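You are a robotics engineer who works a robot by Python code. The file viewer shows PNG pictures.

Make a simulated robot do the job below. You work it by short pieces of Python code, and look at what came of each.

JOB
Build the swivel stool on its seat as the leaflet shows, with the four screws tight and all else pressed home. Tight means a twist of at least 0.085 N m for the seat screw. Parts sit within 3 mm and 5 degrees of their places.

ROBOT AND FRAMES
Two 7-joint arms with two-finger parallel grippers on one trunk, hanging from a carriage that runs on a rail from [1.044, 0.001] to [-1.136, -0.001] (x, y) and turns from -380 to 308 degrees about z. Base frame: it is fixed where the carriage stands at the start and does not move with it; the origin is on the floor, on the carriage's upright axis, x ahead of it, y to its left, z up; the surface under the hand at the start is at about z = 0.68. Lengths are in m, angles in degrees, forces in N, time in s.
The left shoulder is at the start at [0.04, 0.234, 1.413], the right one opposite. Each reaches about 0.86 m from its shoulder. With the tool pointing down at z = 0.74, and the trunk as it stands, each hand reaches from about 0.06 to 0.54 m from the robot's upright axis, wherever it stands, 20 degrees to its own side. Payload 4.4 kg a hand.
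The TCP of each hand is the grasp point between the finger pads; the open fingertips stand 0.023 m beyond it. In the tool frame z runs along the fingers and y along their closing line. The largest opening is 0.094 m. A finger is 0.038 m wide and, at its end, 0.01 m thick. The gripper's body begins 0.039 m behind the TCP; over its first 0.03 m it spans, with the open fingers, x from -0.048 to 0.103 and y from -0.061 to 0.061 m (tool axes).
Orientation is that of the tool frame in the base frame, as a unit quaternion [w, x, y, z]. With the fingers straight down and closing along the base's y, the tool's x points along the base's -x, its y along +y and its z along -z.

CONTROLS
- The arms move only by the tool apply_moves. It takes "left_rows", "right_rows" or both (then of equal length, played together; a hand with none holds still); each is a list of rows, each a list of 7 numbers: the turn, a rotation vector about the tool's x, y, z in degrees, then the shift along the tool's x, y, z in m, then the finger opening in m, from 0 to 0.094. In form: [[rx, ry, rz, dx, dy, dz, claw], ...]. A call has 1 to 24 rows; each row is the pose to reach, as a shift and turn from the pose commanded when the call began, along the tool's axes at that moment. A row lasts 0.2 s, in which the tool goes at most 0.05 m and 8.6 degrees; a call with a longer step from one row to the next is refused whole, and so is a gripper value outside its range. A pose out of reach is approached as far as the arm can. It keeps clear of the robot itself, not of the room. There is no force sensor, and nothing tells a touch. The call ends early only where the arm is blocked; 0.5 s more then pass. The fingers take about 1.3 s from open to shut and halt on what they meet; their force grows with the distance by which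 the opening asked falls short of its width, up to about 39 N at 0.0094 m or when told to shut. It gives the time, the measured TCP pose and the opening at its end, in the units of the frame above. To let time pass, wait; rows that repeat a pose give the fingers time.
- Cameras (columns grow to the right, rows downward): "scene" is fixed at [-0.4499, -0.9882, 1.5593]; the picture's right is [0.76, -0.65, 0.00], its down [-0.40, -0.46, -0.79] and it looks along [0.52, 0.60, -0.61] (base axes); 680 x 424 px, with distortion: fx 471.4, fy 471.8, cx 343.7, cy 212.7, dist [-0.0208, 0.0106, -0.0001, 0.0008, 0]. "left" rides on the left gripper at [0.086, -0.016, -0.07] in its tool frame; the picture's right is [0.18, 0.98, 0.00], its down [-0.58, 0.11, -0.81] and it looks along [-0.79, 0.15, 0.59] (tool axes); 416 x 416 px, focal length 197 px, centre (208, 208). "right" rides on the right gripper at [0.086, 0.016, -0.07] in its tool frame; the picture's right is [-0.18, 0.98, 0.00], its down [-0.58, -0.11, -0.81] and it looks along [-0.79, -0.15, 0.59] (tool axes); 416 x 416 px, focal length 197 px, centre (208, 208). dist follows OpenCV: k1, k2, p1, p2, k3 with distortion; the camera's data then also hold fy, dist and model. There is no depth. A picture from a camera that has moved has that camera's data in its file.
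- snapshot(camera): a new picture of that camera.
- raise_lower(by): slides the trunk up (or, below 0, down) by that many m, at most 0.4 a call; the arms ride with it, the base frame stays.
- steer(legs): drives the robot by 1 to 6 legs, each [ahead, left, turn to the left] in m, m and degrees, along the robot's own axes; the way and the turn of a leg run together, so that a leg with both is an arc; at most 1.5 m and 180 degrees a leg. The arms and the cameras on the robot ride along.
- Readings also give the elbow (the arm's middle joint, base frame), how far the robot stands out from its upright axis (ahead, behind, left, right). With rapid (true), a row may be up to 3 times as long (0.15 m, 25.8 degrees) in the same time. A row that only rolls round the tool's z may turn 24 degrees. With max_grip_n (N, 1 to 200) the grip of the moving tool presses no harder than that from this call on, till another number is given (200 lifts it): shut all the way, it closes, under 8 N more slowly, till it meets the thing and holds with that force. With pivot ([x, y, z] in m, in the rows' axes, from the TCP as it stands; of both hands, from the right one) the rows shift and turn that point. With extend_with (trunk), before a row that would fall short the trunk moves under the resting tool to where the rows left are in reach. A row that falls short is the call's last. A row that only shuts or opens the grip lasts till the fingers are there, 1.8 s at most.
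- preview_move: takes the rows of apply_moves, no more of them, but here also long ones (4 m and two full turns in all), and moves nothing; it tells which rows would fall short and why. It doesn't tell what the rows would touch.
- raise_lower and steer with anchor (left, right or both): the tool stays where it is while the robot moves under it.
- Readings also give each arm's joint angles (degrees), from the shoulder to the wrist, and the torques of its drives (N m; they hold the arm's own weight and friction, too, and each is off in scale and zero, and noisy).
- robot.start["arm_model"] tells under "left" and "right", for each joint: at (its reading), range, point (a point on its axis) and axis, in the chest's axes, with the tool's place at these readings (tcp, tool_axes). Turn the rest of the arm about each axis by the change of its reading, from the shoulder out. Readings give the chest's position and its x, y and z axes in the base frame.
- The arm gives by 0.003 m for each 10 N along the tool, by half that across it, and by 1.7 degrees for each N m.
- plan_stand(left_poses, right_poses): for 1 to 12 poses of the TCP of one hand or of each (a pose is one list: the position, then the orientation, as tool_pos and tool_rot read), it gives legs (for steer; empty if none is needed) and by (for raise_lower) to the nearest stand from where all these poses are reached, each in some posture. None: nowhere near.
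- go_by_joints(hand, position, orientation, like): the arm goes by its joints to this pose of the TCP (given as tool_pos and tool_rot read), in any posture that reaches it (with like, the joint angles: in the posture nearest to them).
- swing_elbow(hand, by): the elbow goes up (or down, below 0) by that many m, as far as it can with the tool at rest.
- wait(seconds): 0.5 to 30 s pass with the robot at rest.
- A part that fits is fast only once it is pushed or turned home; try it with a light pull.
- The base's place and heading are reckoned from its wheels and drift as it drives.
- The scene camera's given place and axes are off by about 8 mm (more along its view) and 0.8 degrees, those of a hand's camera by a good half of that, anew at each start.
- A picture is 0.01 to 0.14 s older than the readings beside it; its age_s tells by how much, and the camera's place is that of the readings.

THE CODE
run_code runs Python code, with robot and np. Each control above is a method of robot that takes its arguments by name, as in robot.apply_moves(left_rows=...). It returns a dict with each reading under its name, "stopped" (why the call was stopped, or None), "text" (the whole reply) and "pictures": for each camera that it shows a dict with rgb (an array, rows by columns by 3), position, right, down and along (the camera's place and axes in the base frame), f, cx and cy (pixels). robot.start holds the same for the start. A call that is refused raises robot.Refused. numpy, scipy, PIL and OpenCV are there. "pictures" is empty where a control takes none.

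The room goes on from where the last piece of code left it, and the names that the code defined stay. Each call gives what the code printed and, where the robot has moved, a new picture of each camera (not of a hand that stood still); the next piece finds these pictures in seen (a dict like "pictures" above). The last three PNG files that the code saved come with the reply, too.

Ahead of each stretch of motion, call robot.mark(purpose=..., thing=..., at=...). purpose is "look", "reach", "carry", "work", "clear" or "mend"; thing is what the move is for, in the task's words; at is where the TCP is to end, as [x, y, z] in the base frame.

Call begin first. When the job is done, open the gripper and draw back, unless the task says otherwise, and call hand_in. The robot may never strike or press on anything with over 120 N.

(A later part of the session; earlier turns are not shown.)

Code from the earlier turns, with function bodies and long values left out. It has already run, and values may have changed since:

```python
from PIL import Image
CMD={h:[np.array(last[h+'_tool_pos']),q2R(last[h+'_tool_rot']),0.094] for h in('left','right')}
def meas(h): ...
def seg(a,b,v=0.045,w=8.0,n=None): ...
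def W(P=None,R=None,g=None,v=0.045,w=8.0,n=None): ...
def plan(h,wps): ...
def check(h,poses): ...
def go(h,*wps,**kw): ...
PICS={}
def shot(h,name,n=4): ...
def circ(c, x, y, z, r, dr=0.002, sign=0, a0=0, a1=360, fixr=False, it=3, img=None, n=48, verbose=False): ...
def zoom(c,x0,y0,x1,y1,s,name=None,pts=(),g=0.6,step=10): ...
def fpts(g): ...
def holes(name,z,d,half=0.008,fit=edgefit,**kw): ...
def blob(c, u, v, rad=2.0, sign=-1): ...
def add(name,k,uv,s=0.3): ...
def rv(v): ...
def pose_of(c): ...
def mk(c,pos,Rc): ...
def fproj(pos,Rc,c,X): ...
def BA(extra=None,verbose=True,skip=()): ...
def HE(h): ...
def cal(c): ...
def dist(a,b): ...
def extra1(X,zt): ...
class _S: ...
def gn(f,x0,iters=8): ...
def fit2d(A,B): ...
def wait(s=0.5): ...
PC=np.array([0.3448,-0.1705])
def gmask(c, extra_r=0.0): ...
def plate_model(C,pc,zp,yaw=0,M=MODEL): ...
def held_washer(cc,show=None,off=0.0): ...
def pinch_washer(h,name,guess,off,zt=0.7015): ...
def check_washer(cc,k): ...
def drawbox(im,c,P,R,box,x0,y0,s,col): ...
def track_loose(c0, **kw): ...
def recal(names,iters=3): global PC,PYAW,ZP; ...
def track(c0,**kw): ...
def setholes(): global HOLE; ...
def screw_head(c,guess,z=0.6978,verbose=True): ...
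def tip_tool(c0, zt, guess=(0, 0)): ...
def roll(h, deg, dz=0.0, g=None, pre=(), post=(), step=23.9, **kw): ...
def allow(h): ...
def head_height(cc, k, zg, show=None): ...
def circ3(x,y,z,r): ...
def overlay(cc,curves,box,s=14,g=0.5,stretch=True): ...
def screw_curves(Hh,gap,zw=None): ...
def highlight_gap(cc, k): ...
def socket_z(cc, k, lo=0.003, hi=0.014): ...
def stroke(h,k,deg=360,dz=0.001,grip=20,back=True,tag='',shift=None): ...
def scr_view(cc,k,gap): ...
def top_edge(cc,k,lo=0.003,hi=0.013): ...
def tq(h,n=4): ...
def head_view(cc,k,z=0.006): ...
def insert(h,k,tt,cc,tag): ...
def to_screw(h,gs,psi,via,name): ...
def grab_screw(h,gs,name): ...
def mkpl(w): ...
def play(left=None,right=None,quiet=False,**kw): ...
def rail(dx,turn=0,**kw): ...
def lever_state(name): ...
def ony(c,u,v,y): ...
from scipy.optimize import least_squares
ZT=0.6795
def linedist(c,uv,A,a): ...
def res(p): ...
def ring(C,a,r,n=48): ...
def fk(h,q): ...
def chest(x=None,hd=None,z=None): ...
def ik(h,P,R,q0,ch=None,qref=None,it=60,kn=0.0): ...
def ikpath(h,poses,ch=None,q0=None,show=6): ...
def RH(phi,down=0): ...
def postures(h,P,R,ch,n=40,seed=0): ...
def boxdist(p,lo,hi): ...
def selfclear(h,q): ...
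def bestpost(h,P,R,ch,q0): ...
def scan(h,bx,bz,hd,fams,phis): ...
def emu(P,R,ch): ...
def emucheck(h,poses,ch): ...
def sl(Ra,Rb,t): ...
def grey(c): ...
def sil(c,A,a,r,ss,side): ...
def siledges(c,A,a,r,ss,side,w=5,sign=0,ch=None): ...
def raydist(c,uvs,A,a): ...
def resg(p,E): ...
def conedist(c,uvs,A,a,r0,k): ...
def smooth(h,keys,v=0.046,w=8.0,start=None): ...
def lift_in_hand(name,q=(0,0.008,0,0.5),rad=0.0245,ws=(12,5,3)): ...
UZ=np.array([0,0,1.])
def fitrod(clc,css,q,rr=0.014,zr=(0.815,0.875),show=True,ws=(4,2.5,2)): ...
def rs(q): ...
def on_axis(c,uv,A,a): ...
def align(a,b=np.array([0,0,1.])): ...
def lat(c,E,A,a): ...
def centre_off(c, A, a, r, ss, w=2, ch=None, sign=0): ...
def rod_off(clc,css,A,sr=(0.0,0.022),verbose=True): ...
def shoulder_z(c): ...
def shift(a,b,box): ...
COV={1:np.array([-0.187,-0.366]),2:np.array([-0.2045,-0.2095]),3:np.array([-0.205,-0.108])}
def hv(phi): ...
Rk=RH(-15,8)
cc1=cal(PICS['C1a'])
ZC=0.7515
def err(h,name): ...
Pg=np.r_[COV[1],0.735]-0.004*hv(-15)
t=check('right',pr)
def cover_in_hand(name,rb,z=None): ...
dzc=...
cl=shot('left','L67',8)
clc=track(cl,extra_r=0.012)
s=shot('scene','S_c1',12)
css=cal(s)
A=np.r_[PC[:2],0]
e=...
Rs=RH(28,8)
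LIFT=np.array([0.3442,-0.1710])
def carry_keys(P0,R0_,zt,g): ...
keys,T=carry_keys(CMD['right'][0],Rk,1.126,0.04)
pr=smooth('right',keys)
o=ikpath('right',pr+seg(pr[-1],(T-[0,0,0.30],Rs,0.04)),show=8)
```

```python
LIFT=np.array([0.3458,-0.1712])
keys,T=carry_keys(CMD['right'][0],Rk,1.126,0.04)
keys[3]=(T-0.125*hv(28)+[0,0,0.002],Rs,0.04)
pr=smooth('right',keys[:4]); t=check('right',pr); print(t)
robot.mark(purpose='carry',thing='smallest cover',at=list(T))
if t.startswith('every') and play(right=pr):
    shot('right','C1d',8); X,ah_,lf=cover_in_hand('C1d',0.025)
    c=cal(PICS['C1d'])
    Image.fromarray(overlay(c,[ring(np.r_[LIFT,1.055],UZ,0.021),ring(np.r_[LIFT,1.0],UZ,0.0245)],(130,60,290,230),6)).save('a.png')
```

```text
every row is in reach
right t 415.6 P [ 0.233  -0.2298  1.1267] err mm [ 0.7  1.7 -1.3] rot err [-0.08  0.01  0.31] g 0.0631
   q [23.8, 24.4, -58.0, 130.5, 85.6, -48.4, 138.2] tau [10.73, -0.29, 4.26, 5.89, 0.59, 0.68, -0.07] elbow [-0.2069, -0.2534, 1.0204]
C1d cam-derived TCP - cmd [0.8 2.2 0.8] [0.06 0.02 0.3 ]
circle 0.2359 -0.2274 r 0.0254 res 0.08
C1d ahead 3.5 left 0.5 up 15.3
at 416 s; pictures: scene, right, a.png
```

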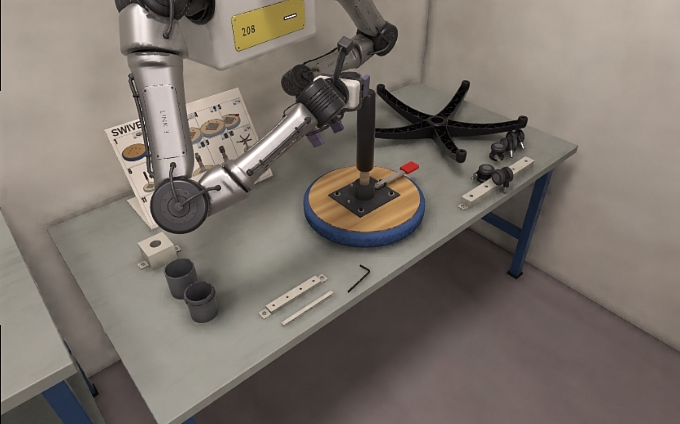

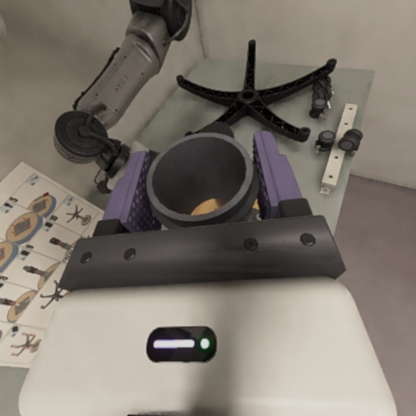

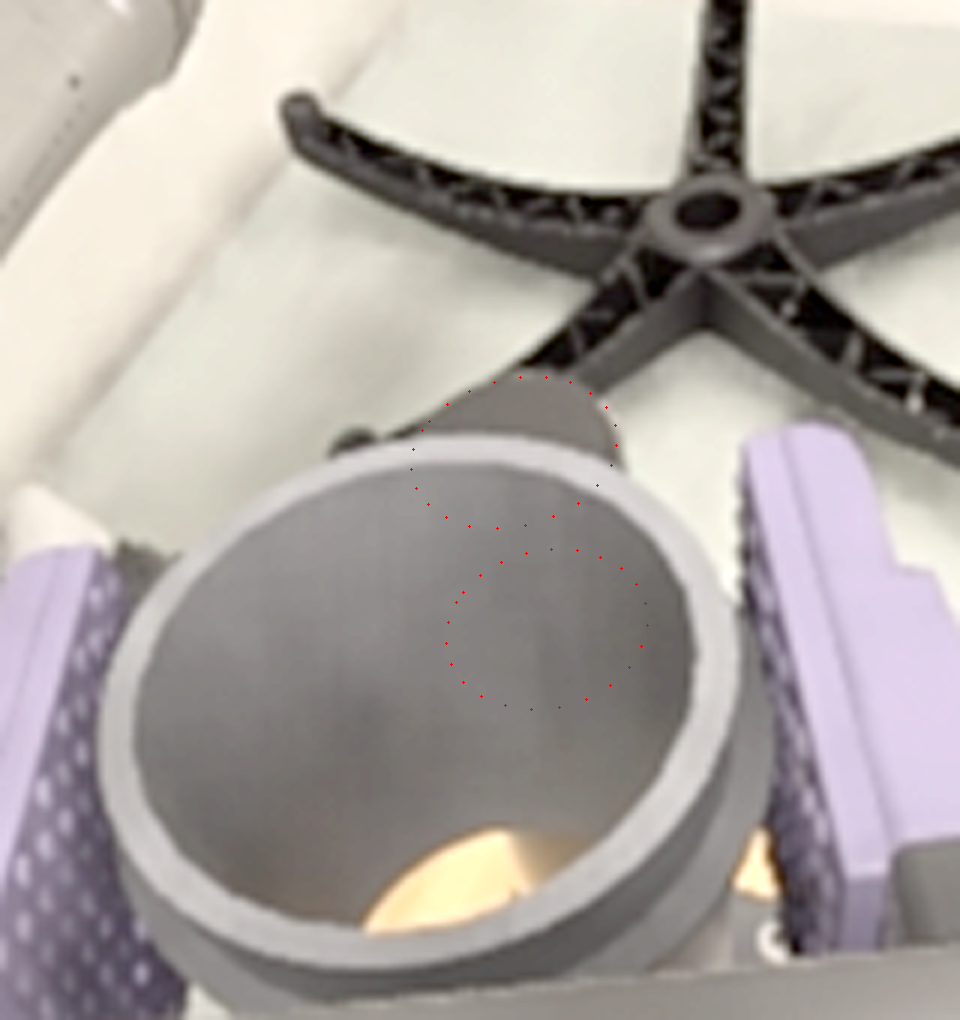

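```python
eT=np.array([0.0007,0.0018,0])
robot.mark(purpose='carry',thing='smallest cover',at=[T[0],T[1],0.835])
pr=smooth('right',[(T-eT-0.02*hv(28)+[0,0,0.001],Rs,0.04),(T-eT-[0,0,0.006],Rs,0.04)],v=0.035)
play(right=pr); shot('right','C1e',6); P,R=pose_of(PICS['C1e']); d=T-P; print('T-P mm',(d*1000).round(1))
Pn=CMD['right'][0]+np.r_[d[:2]*0.7,0]
if np.linalg.norm(d[:2])<0.006:
    go('right',W([Pn[0],Pn[1],1.112],n=1),W([Pn[0],Pn[1],1.040],n=4))
    shot('right','C1f',8); X,ah_,lf=cover_in_hand('C1f',0.025); c=cal(PICS['C1f'])
    Image.fromarray(overlay(c,[ring(np.r_[LIFT,1.055],UZ,0.021),ring(np.r_[LIFT,1.0],UZ,0.0245)],(130,110,290,230),7)).save('a.png')
```

```text
right t 417.0 P [ 0.3422 -0.1717  1.1207] err mm [0.2 2.9 0.7] rot err [ 0.08 -0.04 -0.03] g 0.0631
   q [22.6, 6.6, -67.2, 121.5, 66.4, -47.5, 147.5] tau [10.53, -5.79, 3.49, 7.14, 0.49, 0.76, -0.1] elbow [-0.0891, -0.2324, 0.9958]
C1e cam-derived TCP - cmd [0.8 3.  1.5] [ 0.2  -0.01  0.1 ]
T-P mm [ 0.2 -1.2  4.9]
right t 418.5 P [ 0.3416 -0.1723  1.0412] err mm [-0.6  3.2  1.2] rot err [-0.01  0.03  0.07] g 0.0631
   q [19.0, 9.9, -70.0, 112.1, 75.7, -41.1, 129.7] tau [8.86, -5.33, 2.92, 7.51, 0.57, 0.59, -0.1] elbow [-0.1132, -0.212, 0.9877]
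C1f cam-derived TCP - cmd [1.4 2.5 0.8] [ 0.19 -0.13  0.11]
circle 0.3454 -0.1705 r 0.0253 res 0.06
C1f ahead 3.5 left 0.5 up 15.3
at 418 s; pictures: scene, right, a.png
```

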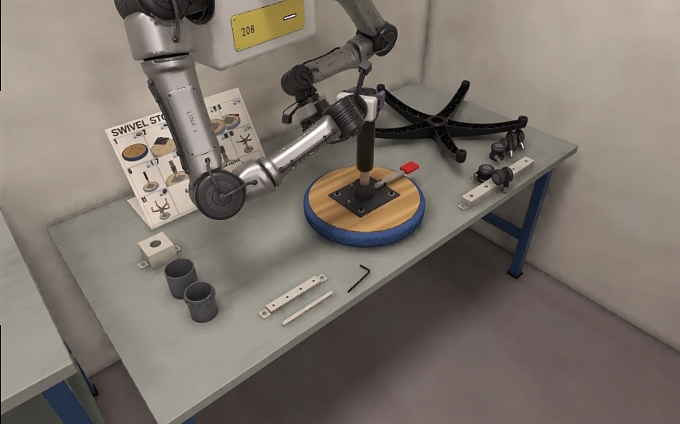

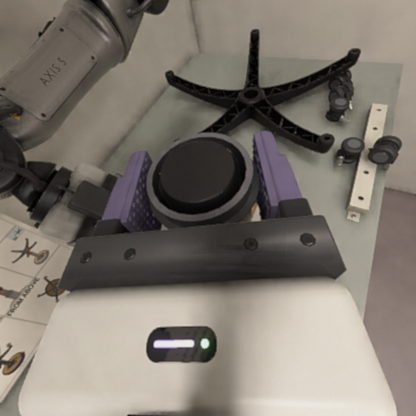

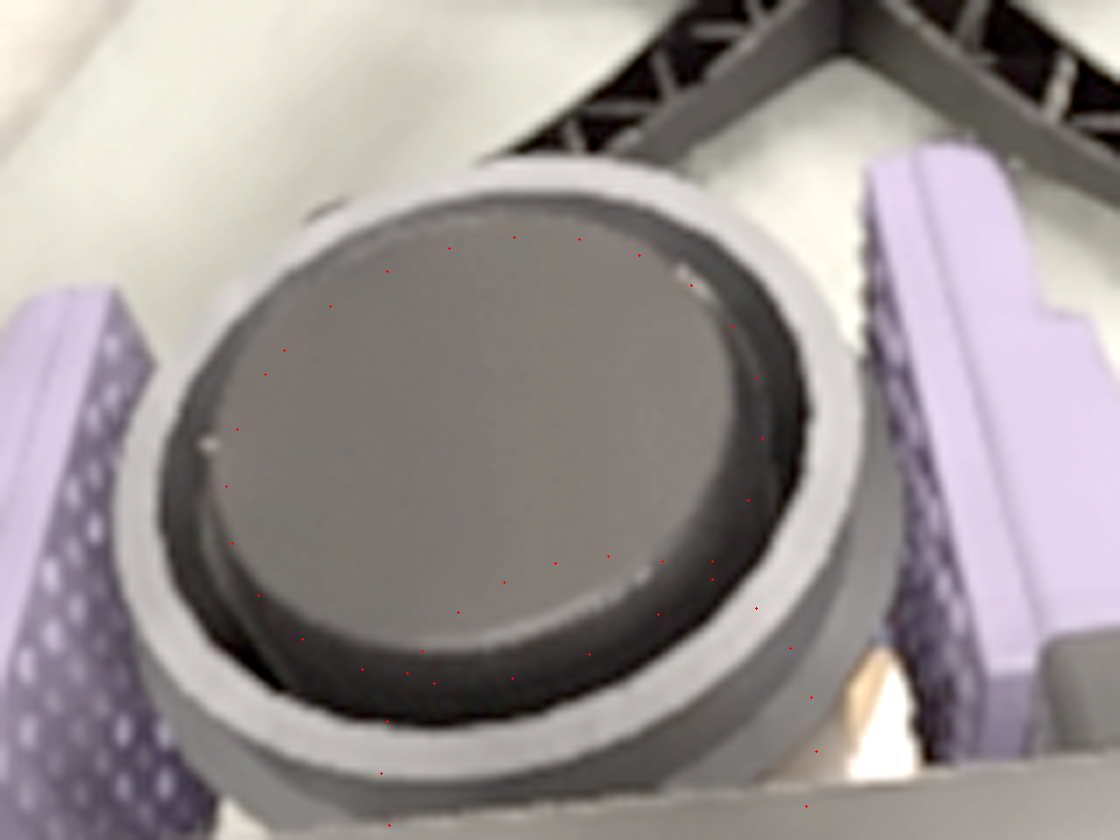

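```python
Pc=CMD['right'][0].copy()
robot.mark(purpose='work',thing='smallest cover',at=[Pc[0],Pc[1],0.833])
go('right',W([Pc[0]+0.0003,Pc[1]+0.0006,0.846],n=6))
shot('right','C1g',6); X,ah_,lf=cover_in_hand('C1g',0.025)
Pc=CMD['right'][0].copy()
go('right',W([Pc[0],Pc[1],0.828],n=3))
shot('right','C1h',6)
cl=shot('left','L68',8); clc=track(cl,extra_r=0.012)
Image.fromarray(overlay(clc,[ring(np.r_[PC[:2],z],UZ,r_) for z,r_ in[(0.777,0.0286),(0.849,0.0286),(0.837,0.032)]],(130,60,250,200),7)).save('a.png')
```

```text
right t 420.2 P [ 0.3439 -0.1718  0.8495] err mm [1.4 3.1 3.5] rot err [ 0.12 -0.2  -0.03] g 0.0631
   q [9.2, 4.8, -65.8, 78.3, 101.6, -44.6, 80.7] tau [6.76, -6.41, 1.1, 8.15, 0.64, -0.27, -0.02] elbow [-0.0952, -0.1499, 0.9696]
C1g cam-derived TCP - cmd [2.5 3.9 3.3] [ 0.16 -0.11  0.05]
circle 0.3478 -0.1687 r 0.0261 res 0.18
C1g ahead 4.2 left 0.8 up 15.3
right t 421.2 P [ 0.3441 -0.1708  0.8338] err mm [1.6 4.1 5.8] rot err [ 0.38 -0.47  0.28] g 0.0631
   q [8.5, 3.4, -64.5, 74.1, 103.5, -46.4, 76.4] tau [5.73, -2.22, 1.31, 2.37, -0.53, 0.41, -0.2] elbow [-0.0852, -0.1466, 0.9721]
C1h cam-derived TCP - cmd [2.1 1.5 6.3] [ 0.42 -0.44  0.13]
L68 cam-derived TCP - cmd [-2.8 -0.9  0. ] [0.05 0.11 0.29]
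track shift [-6.5  -0.06 -2.83 -0.02 -0.68  0.93] sd [0.68 0.29 0.41] {0: (211, -0.01, 0.12), 1: (64, 0.4, 0.79), 2: (5, 0.11, 1.01), 3: (35, 0.39, 0.39)} TCP [317.69 -25.53 893.33] -cmd [-7.31 -0.53 -1.67]
at 421 s; pictures: scene, right, a.png
```

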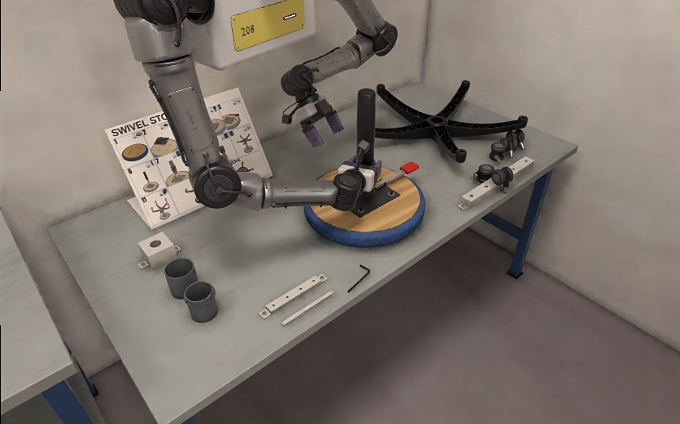

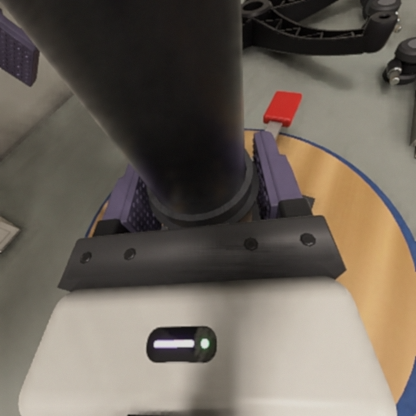

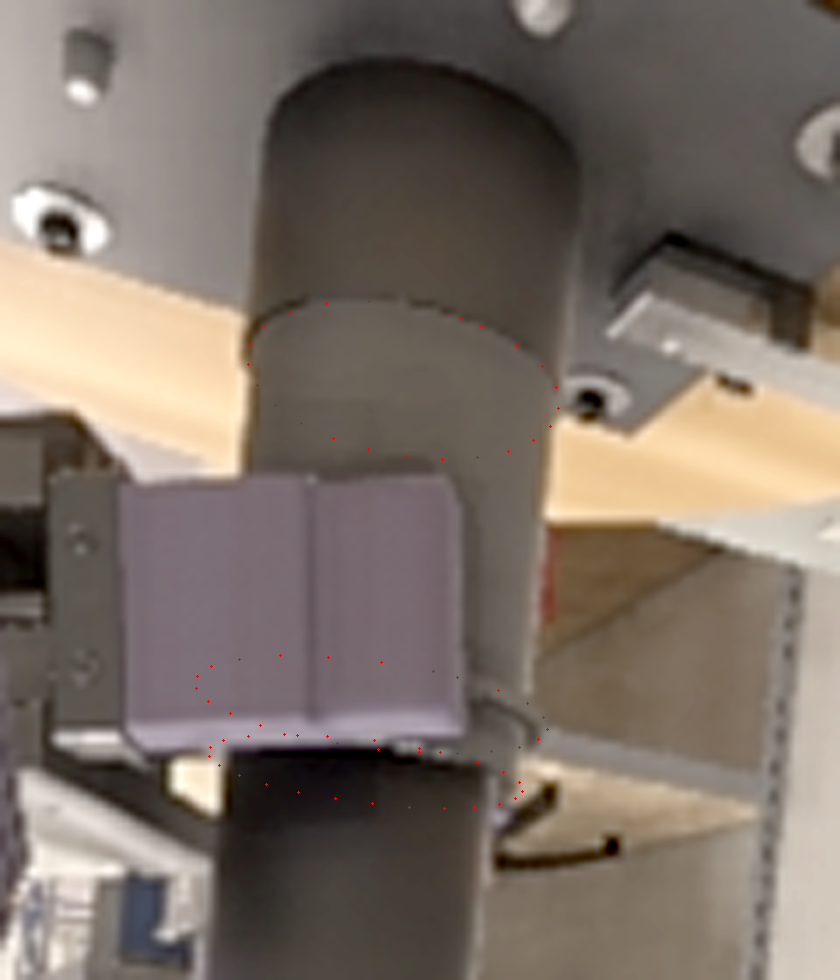

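```python
Pc=CMD['right'][0].copy()
robot.mark(purpose='work',thing='smallest cover',at=[Pc[0],Pc[1],0.834])
go('right',W([Pc[0],Pc[1],0.8342],n=2))
cl2=shot('left','L69',8)
a_=zoom(PICS['L68'],150,80,230,190,8,None); b_=zoom(cl2,150,80,230,190,8,None)
Image.fromarray(np.hstack([np.array(a_),np.array(b_)])).save('a.png')
print('plate px',shift(PICS['L68'],cl2,(130,20,260,80)),'finger px',shift(PICS['L68'],cl2,(150,122,202,170)))
s=shot('scene','S_c1b',12); print('seat shift px',shift(PICS['S_now3'],s,(385,190,432,250)),'lever',shift(PICS['S_now3'],s,(403,163,425,180)))
```

```text
right t 421.9 P [ 0.3425 -0.1729  0.8359] err mm [0.  2.  1.7] rot err [ 0.09 -0.04  0.13] g 0.0631
   q [8.7, 3.9, -64.9, 75.4, 102.6, -45.8, 77.8] tau [7.56, -6.56, 1.01, 7.63, 0.72, -0.38, -0.08] elbow [-0.0878, -0.1437, 0.9711]
L69 cam-derived TCP - cmd [-2.9 -1.2  0.2] [0.03 0.14 0.29]
plate px [ 0.30346793 -0.36508268] finger px [-0.9750964  2.3744578]
seat shift px [ 0.14794043 -0.14289272] lever [ 0.3254702  -0.02650595]
at 422 s; pictures: scene, right, a.png
```

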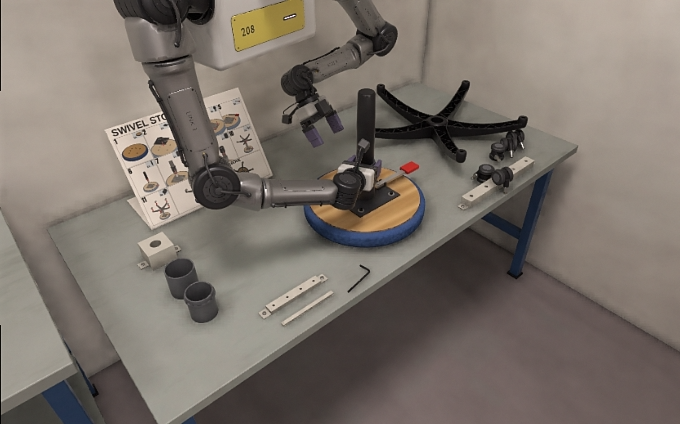

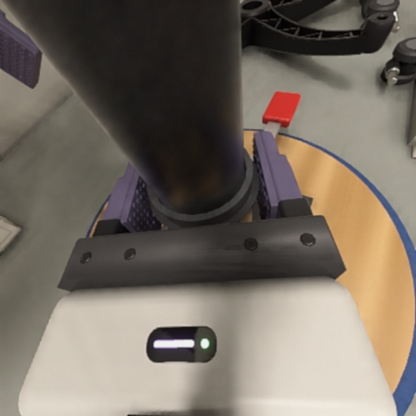

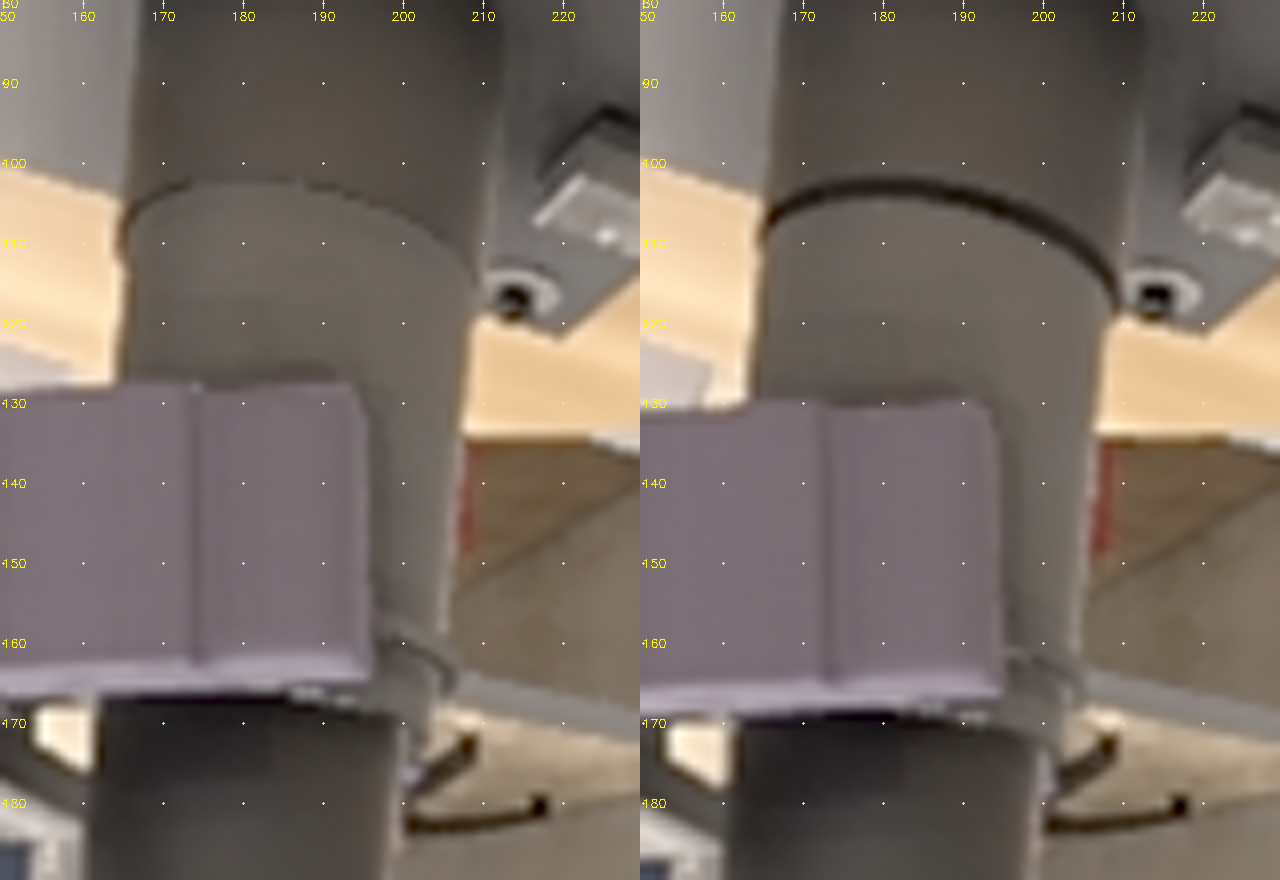

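```python
Pc=CMD['right'][0].copy()
robot.mark(purpose='work',thing='smallest cover',at=[Pc[0],Pc[1],0.8335])
go('right',W([Pc[0],Pc[1],0.860],g=0.0,n=1),W([Pc[0],Pc[1],0.838],n=2),W([Pc[0],Pc[1],0.8235],n=3),max_grip_n=200)
cl3=shot('left','L70',8)
zs=meas('right')[0][2]
go('right',W([Pc[0],Pc[1],0.8322],n=2))
cl4=shot('left','L71',8)
Image.fromarray(np.hstack([np.array(zoom(c,150,80,230,190,6,None)) for c in(PICS['L68'],cl3,cl4)])).save('a.png')
for c in(cl3,cl4): print('plate px',shift(PICS['L68'],c,(130,20,260,80)),'finger px',shift(PICS['L68'],c,(150,122,202,170)))
```

```text
right t 423.4 P [ 0.3446 -0.1722  0.8338] err mm [ 2.1  2.7 10.3] rot err [ 0.44 -0.78  0.13] g 0.0628
   q [8.2, 3.1, -63.8, 73.6, 103.7, -47.1, 75.6] tau [4.03, 1.14, 0.69, -3.06, -1.97, 1.37, -0.13] elbow [-0.0828, -0.1435, 0.9694]
L70 cam-derived TCP - cmd [-2.7 -1.  -0.2] [0.04 0.12 0.29]
right t 424.3 P [ 0.3417 -0.1716  0.8332] err mm [-0.8  3.3  1. ] rot err [ 0.09 -0.04  0.13] g 0.0628
   q [8.3, 3.6, -64.2, 74.6, 102.6, -46.3, 77.1] tau [7.43, -6.45, 0.9, 7.26, 0.53, -0.29, -0.01] elbow [-0.088, -0.1434, 0.9684]
L71 cam-derived TCP - cmd [-2.7 -1.   0.3] [0.04 0.13 0.3 ]
plate px [-0.03454877 -0.05410201] finger px [0.0248956  0.09149489]
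plate px [ 0.01957753 -0.43322456] finger px [-0.9856061  -0.52159107]
at 424 s; pictures: scene, right, a.png
```

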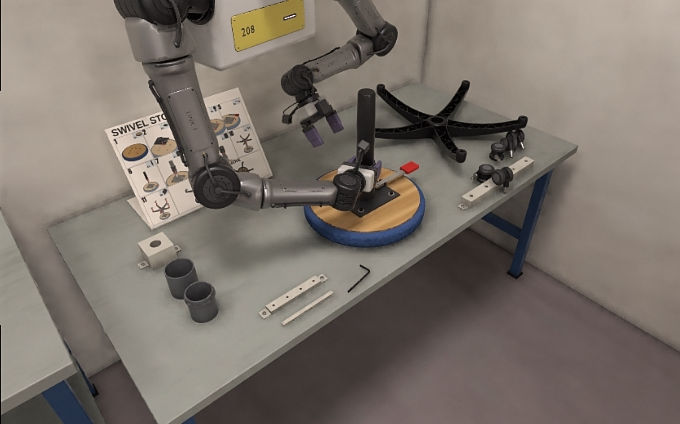

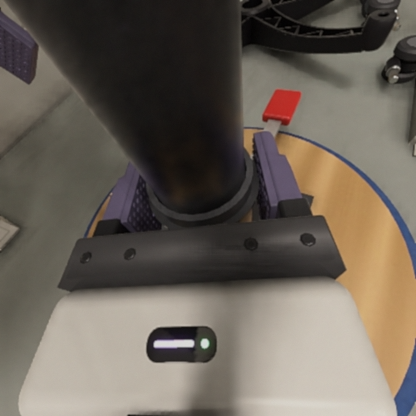

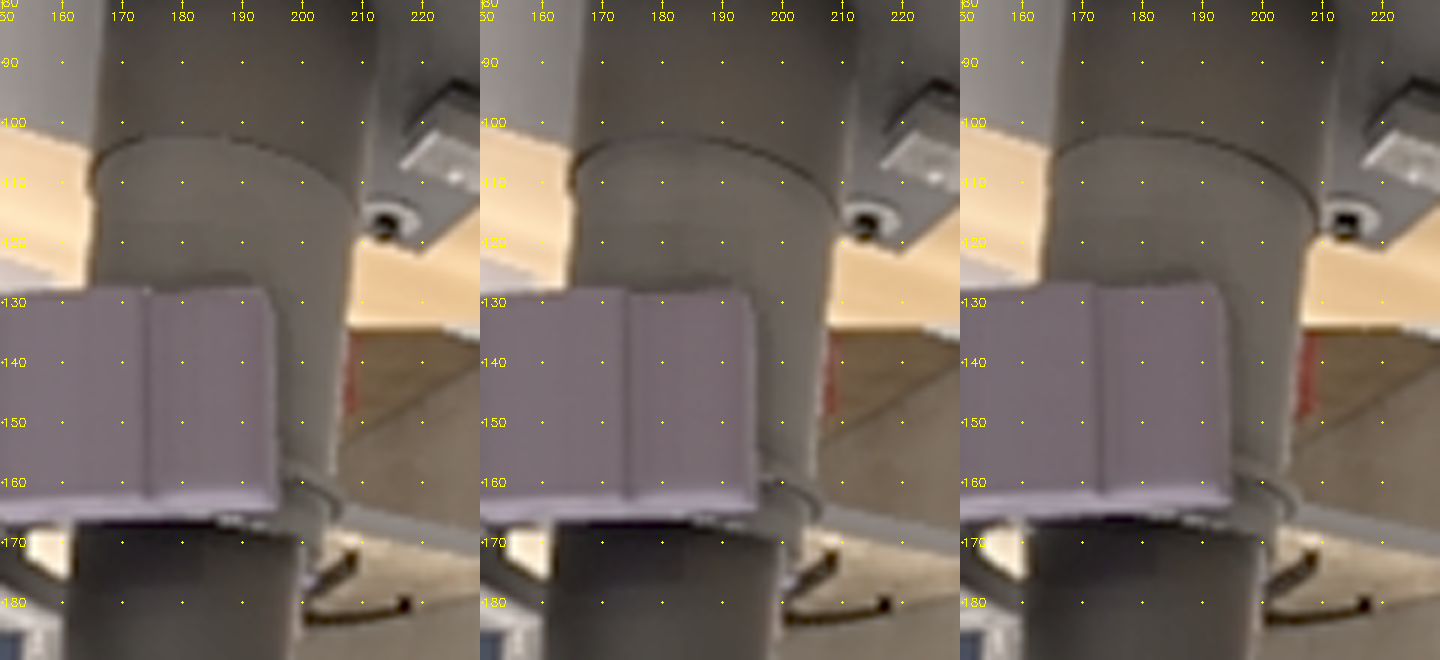

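```python
Pc=CMD['right'][0].copy()
go('right',W([Pc[0],Pc[1],0.8334],n=1))
cl5=shot('left','L72',8)
Image.fromarray(np.hstack([np.array(zoom(c,150,80,230,190,6,None)) for c in(cl4,cl5)])).save('a.png')
for c in(cl4,cl5): print('plate px',shift(PICS['L68'],c,(130,20,260,80)),'finger px',shift(PICS['L68'],c,(150,122,202,170)))
```

```text
right t 424.9 P [ 0.3423 -0.172   0.8346] err mm [-0.2  2.9  1.2] rot err [ 0.04 -0.13  0.23] g 0.0628
   q [9.1, 4.0, -65.5, 74.9, 103.7, -45.4, 77.1] tau [7.41, -6.65, 1.56, 7.73, 0.73, -0.43, -0.05] elbow [-0.0878, -0.1499, 0.9679]
L72 cam-derived TCP - cmd [-2.6 -0.9  0.3] [0.05 0.12 0.29]
plate px [ 0.01957753 -0.43322456] finger px [-0.9856061  -0.52159107]
plate px [-0.11388469 -0.35671893] finger px [-1.2076147  0.5865576]
at 425 s; pictures: scene, a.png
```

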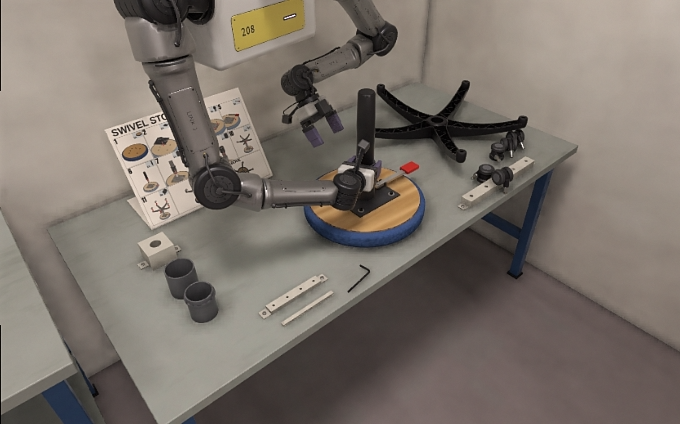

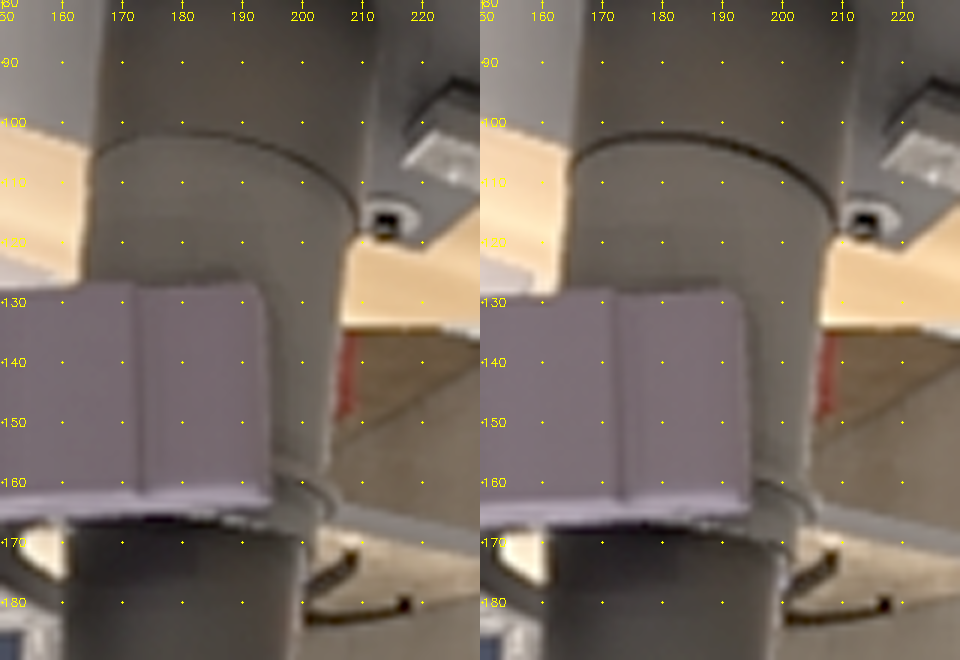

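```python
def release_and_fetch(k,phik,zdown,thing_now,thing_next,gopen):
    global Rk
    Pc=CMD['right'][0].copy(); Pd=np.r_[Pc[:2],zdown]
    Rk=RH(phik,8); Pp=np.r_[COV[k],0.785]-0.062*hv(phik)
    p1=plan('right',[W(Pd,n=1),W(g=gopen,n=1)])
    p2=smooth('right',[(Pd-0.07*hv(28)+[0,0,0.012],Rs,gopen),([0.05,(Pd[1]+Pp[1])/2-0.03,max(0.87,zdown-0.01)],sl(Rs,Rk,0.5),gopen),([COV[k][0],Pp[1]-0.005,0.85],Rk,gopen),(Pp,Rk,gopen)],start=p1[-1])
    t=check('right',p1+p2); print(t)
    if not t.startswith('every'): return False
    robot.mark(purpose='clear',thing=thing_now,at=list(Pd-0.07*hv(28)))
    if not play(right=p1,quiet=True): return False
    robot.mark(purpose='reach',thing=thing_next,at=list(np.r_[COV[k],0.735]))
    return play(right=p2)
COV[2]=np.array([-0.2025,-0.210]); COV[3]=np.array([-0.203,-0.1085])
if release_and_fetch(2,5,0.8308,'smallest cover','middle cover',0.084):
    cr=shot('right','C2a',8); c=cal(cr)
    r2=circ(c,*COV[2],ZC,0.0285,0.007,1,verbose=True); circ(c,r2[0],r2[1],ZT,0.0318,0.005,1,a0=120,a1=250,verbose=True)
    r3=circ(c,*COV[3],ZC,0.032,0.007,1,a0=-90,a1=90,verbose=True)
    Image.fromarray(overlay(c,[ring(np.r_[r2[:2],ZC],UZ,r2[2]),ring(np.r_[r3[:2],ZC],UZ,r3[2])],(40,90,300,240),5)).save('a.png')
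    zoom(shot('left','L73',8),130,60,250,220,6,'b.png')
```

```text
every row is in reach
right t 429.5 P [-0.2626 -0.2163  0.7814] err mm [ 1.7 -0.9 -3.6] rot err [-0.11 -0.29  0.21] g 0.0837
   q [-19.5, 47.8, -24.2, 58.9, 141.5, -89.4, 32.8] tau [0.64, 13.36, 3.01, 1.68, 0.48, -0.93, -0.02] elbow [-0.3776, -0.0638, 1.0849]
C2a cam-derived TCP - cmd [ 1.5 -1.2 -1.6] [-0.04 -0.44  0.08]
circle -0.2053 -0.2088 r 0.0298 res 1.19
circle -0.2045 -0.2104 r 0.0323 res 0.06
circle -0.2061 -0.1117 r 0.0318 res 0.07
L73 cam-derived TCP - cmd [-2.6 -1.   0.2] [0.05 0.12 0.3 ]
at 429 s; pictures: scene, right, a.png, b.png
```

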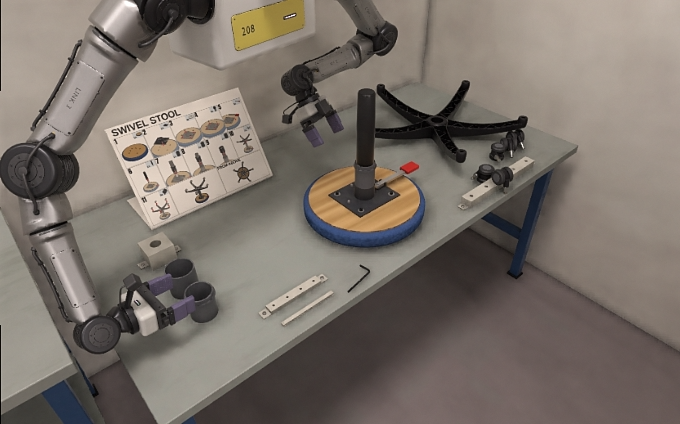

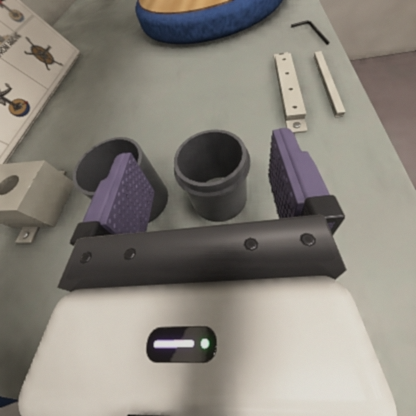

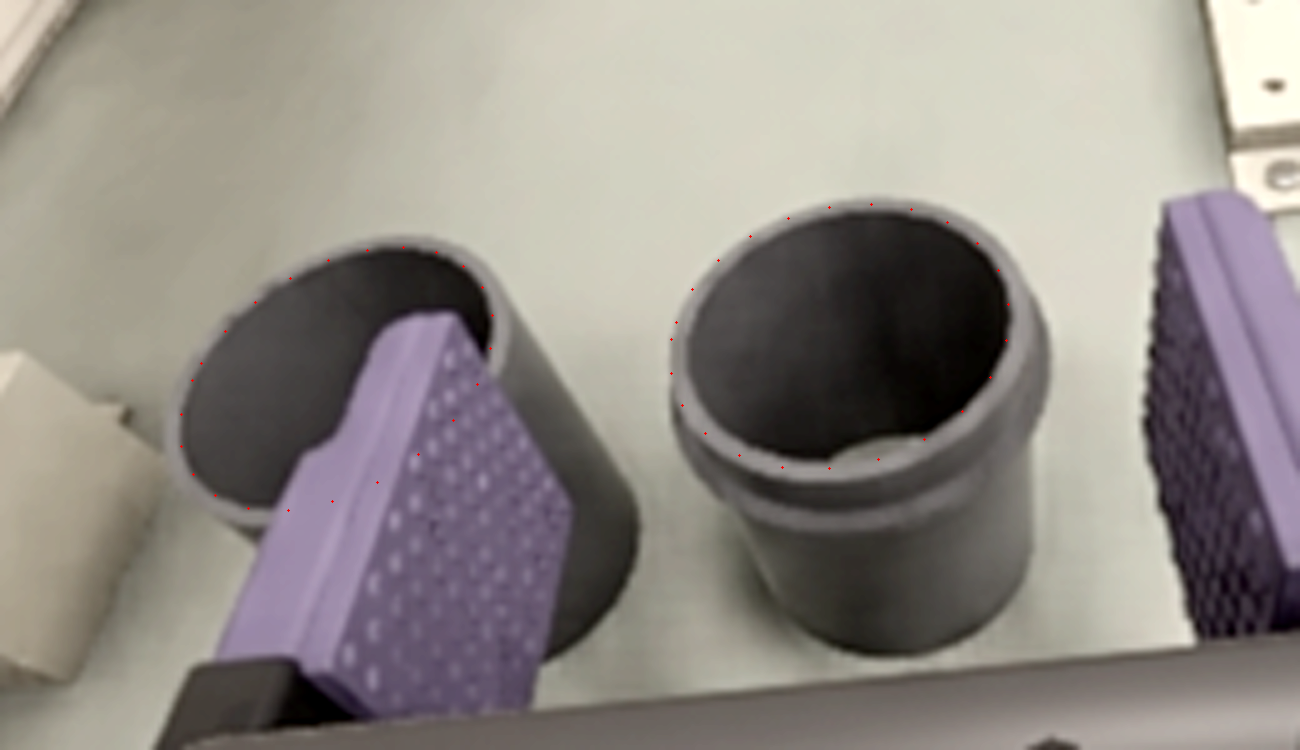

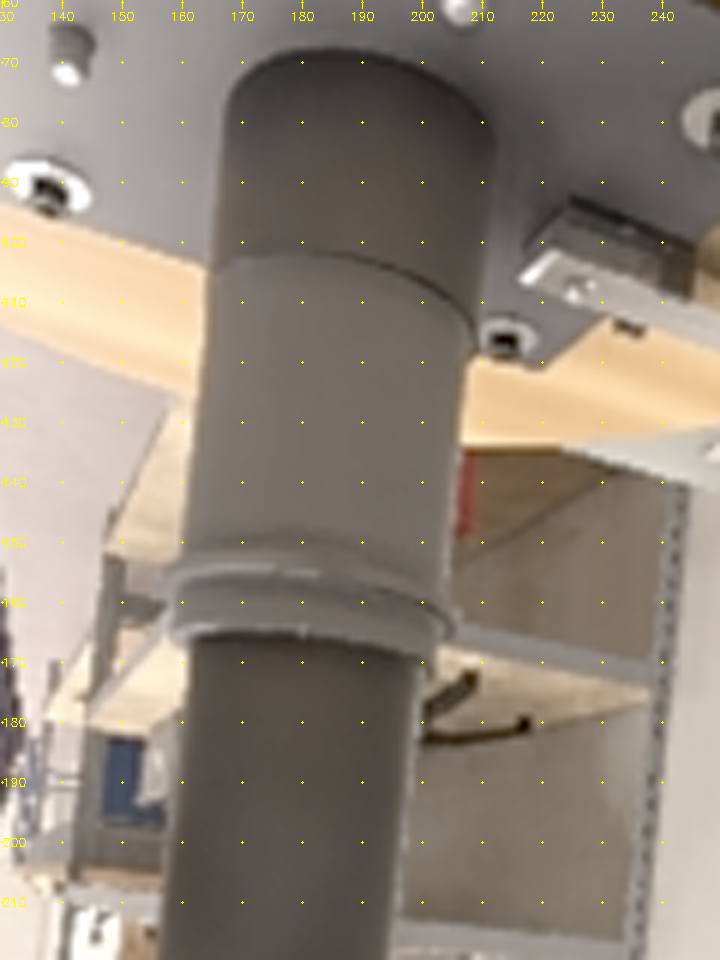

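```python
def grab_cover(k,phik,name,rb,gap,thing):
    global dzc,ahead
    Pg=np.r_[COV[k],0.735]-0.006*hv(phik); e=err('right',name+'a')*[0.6,0.6,0]
    robot.mark(purpose='reach',thing=thing,at=list(Pg))
    pr=smooth('right',[(Pg-e-0.022*hv(phik)+[0,0,0.010],Rk,gap),(Pg-e,Rk,gap)],v=0.03); t=check('right',pr); print(t)
    if not(t.startswith('every') and play(right=pr,quiet=True)): return False
    shot('right',name+'b',8); X,ah_,lf=cover_in_hand(name+'b',rb,ZC)
    if not(abs(lf-0.0005)<0.003 and 0.001<ah_<0.012): print('not centred'); return False
    go('right',W(g=0.04,n=1),max_grip_n=25)
    shot('right',name+'c',8); X,ahead,lf=cover_in_hand(name+'c',rb,ZC); dzc=ZC-pose_of(PICS[name+'c'])[0][2]; return True
def cover_in_hand(name,rb,z=None,a0=0.006):
    c=cal(PICS[name]); P,R=pose_of(PICS[name]); f=R[:,2]*[1,1,0]; f/=np.linalg.norm(f); X=P+a0*f
    z=z or P[2]+dzc; r=circ(c,X[0],X[1],z,rb-0.001,0.005,1,fixr=False); r=circ(c,r[0],r[1],z,rb,0.002,1,verbose=True); d=np.r_[r[:2],z]-P; print(name,'ahead %.1f left %.1f up %.1f'%(d@f*1000,d@np.cross(UZ,f)*1000,d[2]*1000)); return np.r_[r[:2],z],d@f,d@np.cross(UZ,f)
def carry_cover(name,thing,zend):
    global T
    P0=CMD['right'][0].copy(); T=np.r_[LIFT,1.058+0.072-dzc+0.010]-ahead*hv(28); eT=np.array([0.0004,0.0028,0.001])
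    keys=[(P0+[0.003,0,0.06],Rk,0.04),(P0+[0.06,-0.01,0.16],sl(Rk,Rs,0.15),0.04),([0.06,-0.25,1.04],sl(Rk,Rs,0.6),0.04),(T-eT-0.10*hv(28)+[0,0,0.004],Rs,0.04),(T-eT,Rs,0.04)]
    pr=smooth('right',keys); t=check('right',pr); print(t)
    robot.mark(purpose='carry',thing=thing,at=[T[0],T[1],zend])
    if not(t.startswith('every') and play(right=pr)): return False
    shot('right',name+'d',6); P,R=pose_of(PICS[name+'d']); d=T-P; print('T-P mm',(d*1000).round(1)); return d
COV[2]=np.array([-0.2045,-0.2104]); COV[3]=np.array([-0.2055,-0.1115])
if grab_cover(2,5,'C2',0.0288,0.081,'middle cover'):
    d=carry_cover('C2','middle cover',0.894); cover_in_hand('C2d',0.0288)
```

```text
every row is in reach
C2b cam-derived TCP - cmd [ 1.2 -0.3  0.2] [-0.03 -0.36  0.17]
circle -0.2030 -0.2100 r 0.0290 res 0.08
C2b ahead 6.5 left 0.3 up 17.1
right t 431.6 P [-0.2082 -0.2111  0.7335] err mm [ 3.2 -0.8 -1.5] rot err [-0.05 -0.13 -0.04] g 0.0702
   q [-14.0, 39.4, -27.2, 51.5, 136.2, -87.7, 30.8] tau [0.96, 11.45, 2.53, 1.75, 0.51, -0.97, -0.06] elbow [-0.3323, -0.0736, 1.0451]
C2c cam-derived TCP - cmd [ 1.7 -0.1  0.2] [ 0.   -0.37  0.18]
circle -0.2030 -0.2097 r 0.0290 res 0.06
C2c ahead 6.0 left 0.5 up 17.2
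every row is in reach
right t 435.6 P [ 0.3398 -0.1762  1.1266] err mm [-0.3  0.6  4.8] rot err [ 0.17 -0.35  0.13] g 0.0702
   q [24.6, 7.5, -68.0, 122.1, 67.1, -46.0, 148.8] tau [9.98, -5.52, 3.8, 6.96, 0.47, 0.8, -0.11] elbow [-0.0943, -0.2444, 1.0015]
C2d cam-derived TCP - cmd [-1.5  1.8  4.8] [ 0.25 -0.31  0.05]
T-P mm [ 1.3  1.6 -3.8]
circle 0.3442 -0.1723 r 0.0290 res 0.06
C2d ahead 6.0 left 0.5 up 17.2
at 436 s; pictures: scene, right
```

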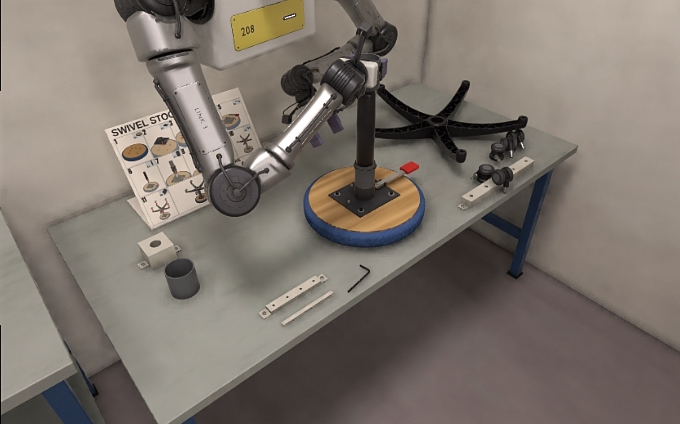

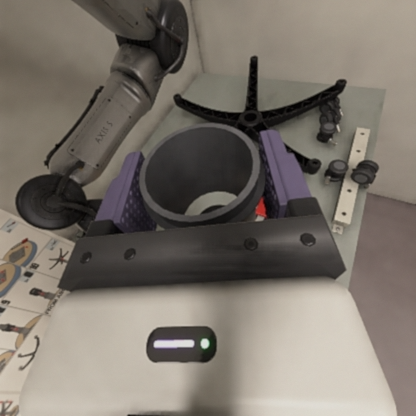

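```python
AX=np.array([0.3456,-0.1736])
Pn=np.r_[AX,0]-ahead*hv(28)
robot.mark(purpose='work',thing='middle cover',at=[Pn[0],Pn[1],0.894])
go('right',W([Pn[0],Pn[1],1.10],n=1),W([Pn[0],Pn[1],0.925],n=4),W([Pn[0],Pn[1],0.906],n=1))
def cover_align(name,rb,ro,r_prev,zprev_top):
    cr=shot('right',name,8); cl=shot('left','L'+name,8); c=cal(cr); P,R=pose_of(cr)
    X,ah_,lf=cover_in_hand(name,rb)
    # the gas lift as the same camera sees it
    q=np.r_[X[:2]]
    for w in(10,4,2.5):
        E=np.vstack([siledges(c,np.r_[q,P[2]],UZ,0.0245,np.arange(0.04,0.075,0.002),s_,w=w,sign=1) for s_ in(-1,1)])
        r=least_squares(lambda q:raydist(c,E,np.r_[q,1.],UZ)-0.0245,q,loss='soft_l1',f_scale=0.0002); q=r.x
    d=X[:2]-q; print('right cam: cover - lift, ahead %.1f left %.1f'%(d@hv(28)[:2]*1000,d@hv(118)[:2]*1000),'res',(r.fun.std()*1000).round(2))
    clc=cal(cl); A=np.r_[LIFT+[0.002,0],0]
    o1=centre_off(clc,A,UZ,r_prev,np.arange(zprev_top-0.055,zprev_top-0.022,0.003),w=3); o2=centre_off(clc,A,UZ,ro,np.arange(zprev_top+0.012,zprev_top+0.034,0.002),w=3)
    o3=centre_off(clc,A,UZ,0.0245,np.arange(zprev_top+0.09,zprev_top+0.11,0.002),w=3) if zprev_top<0.87 else o1
    print('left cam: lower %.2f (r %.1f)  held %.2f (r %.1f)  lift %.2f'%(o1[0]*1000,o1[1]*1000,o2[0]*1000,o2[1]*1000,o3[0]*1000),o1[2].round(2))
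    zoom(cl,135,100,235,245,7,'a.png',pts=np.vstack([o1[3],o2[3],o3[3]])); zoom(cr,100,20,300,240,4,'b.png',pts=E,step=50)
cover_align('C2e',0.0288,0.032,0.0286,0.849)
```

```text
right t 437.3 P [ 0.3408 -0.1732  0.9074] err mm [0.5 3.2 1.4] rot err [ 0.25 -0.33  0.21] g 0.0702
   q [13.1, 9.0, -70.2, 90.9, 97.0, -39.6, 94.6] tau [8.58, -5.39, 2.05, 8.24, 0.6, 0.03, -0.04] elbow [-0.1165, -0.1764, 0.9739]
C2e cam-derived TCP - cmd [-0.3  2.5  1.6] [ 0.23 -0.34 -0.1 ]
LC2e cam-derived TCP - cmd [-1.8  0.3  0.1] [0.07 0.04 0.28]
circle 0.3454 -0.1703 r 0.0290 res 0.07
C2e ahead 6.0 left 0.5 up 17.2
right cam: cover - lift, ahead -0.9 left 0.1 res 0.19
left cam: lower 2.54 (r 28.5)  held 2.73 (r 31.8)  lift 0.94 [-0.96 -0.27  0.  ]
at 437 s; pictures: scene, right, a.png, b.png
```

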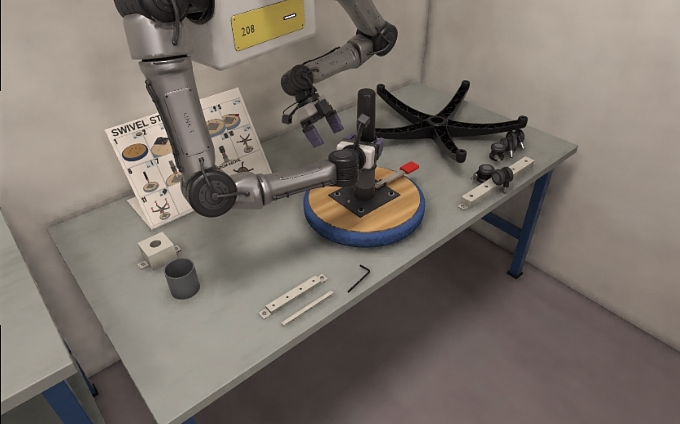

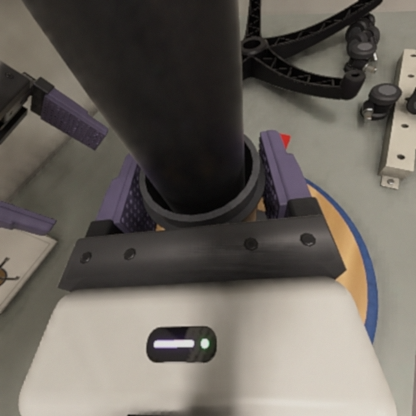

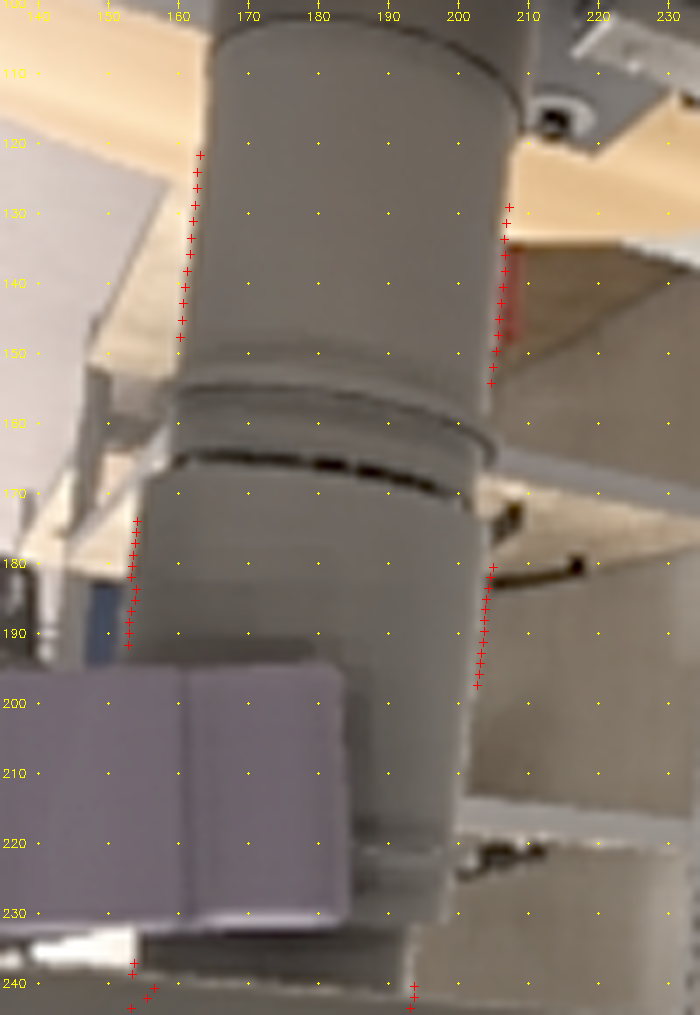

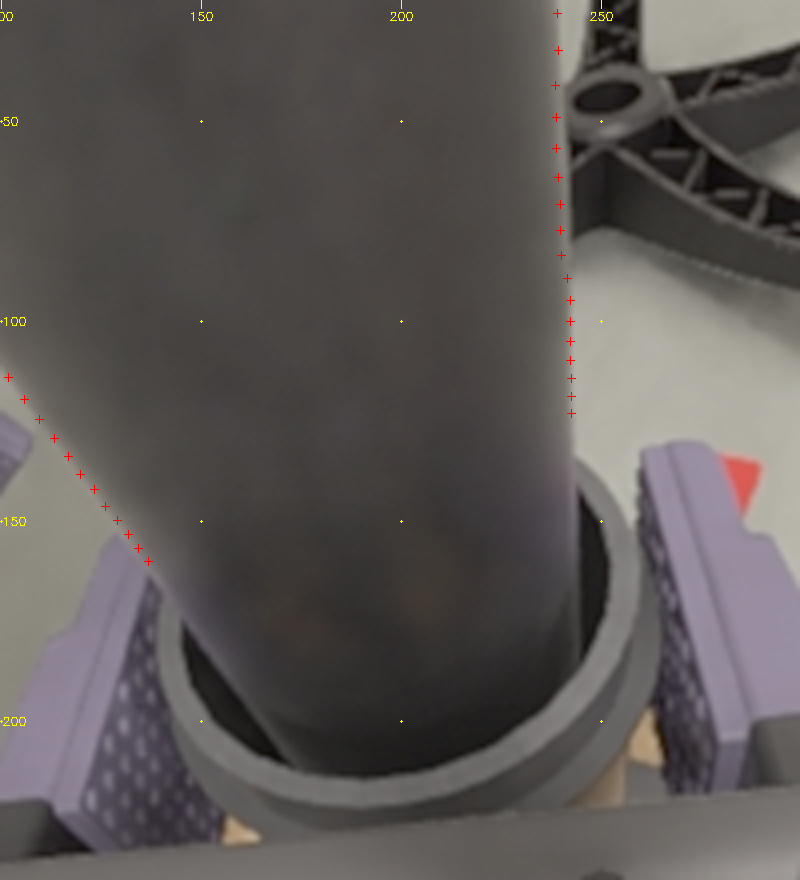

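```python
Pc=CMD['right'][0].copy()
robot.mark(purpose='work',thing='middle cover',at=[Pc[0],Pc[1],0.8925])
go('right',W([Pc[0],Pc[1],0.898],n=2),quiet=True); P,_=meas('right'); print(P)
if P[2]<0.9025: go('right',W([Pc[0],Pc[1],0.8855],n=3))
cl=shot('left','L74',8); zoom(cl,135,100,235,245,7,'a.png')
```

```text
[ 0.3414 -0.1745  0.8996]
right t 438.9 P [ 0.3423 -0.1724  0.8931] err mm [2.  4.  7.6] rot err [ 0.34 -0.98  0.3 ] g 0.0702
   q [11.9, 8.0, -68.9, 87.5, 99.6, -41.1, 89.6] tau [5.67, -0.15, 1.22, 1.36, -0.84, 0.18, -0.08] elbow [-0.1102, -0.1685, 0.9735]
L74 cam-derived TCP - cmd [-1.5 -0.3 -0.2] [-0.    0.06  0.23]
at 439 s; pictures: scene, right, a.png
```

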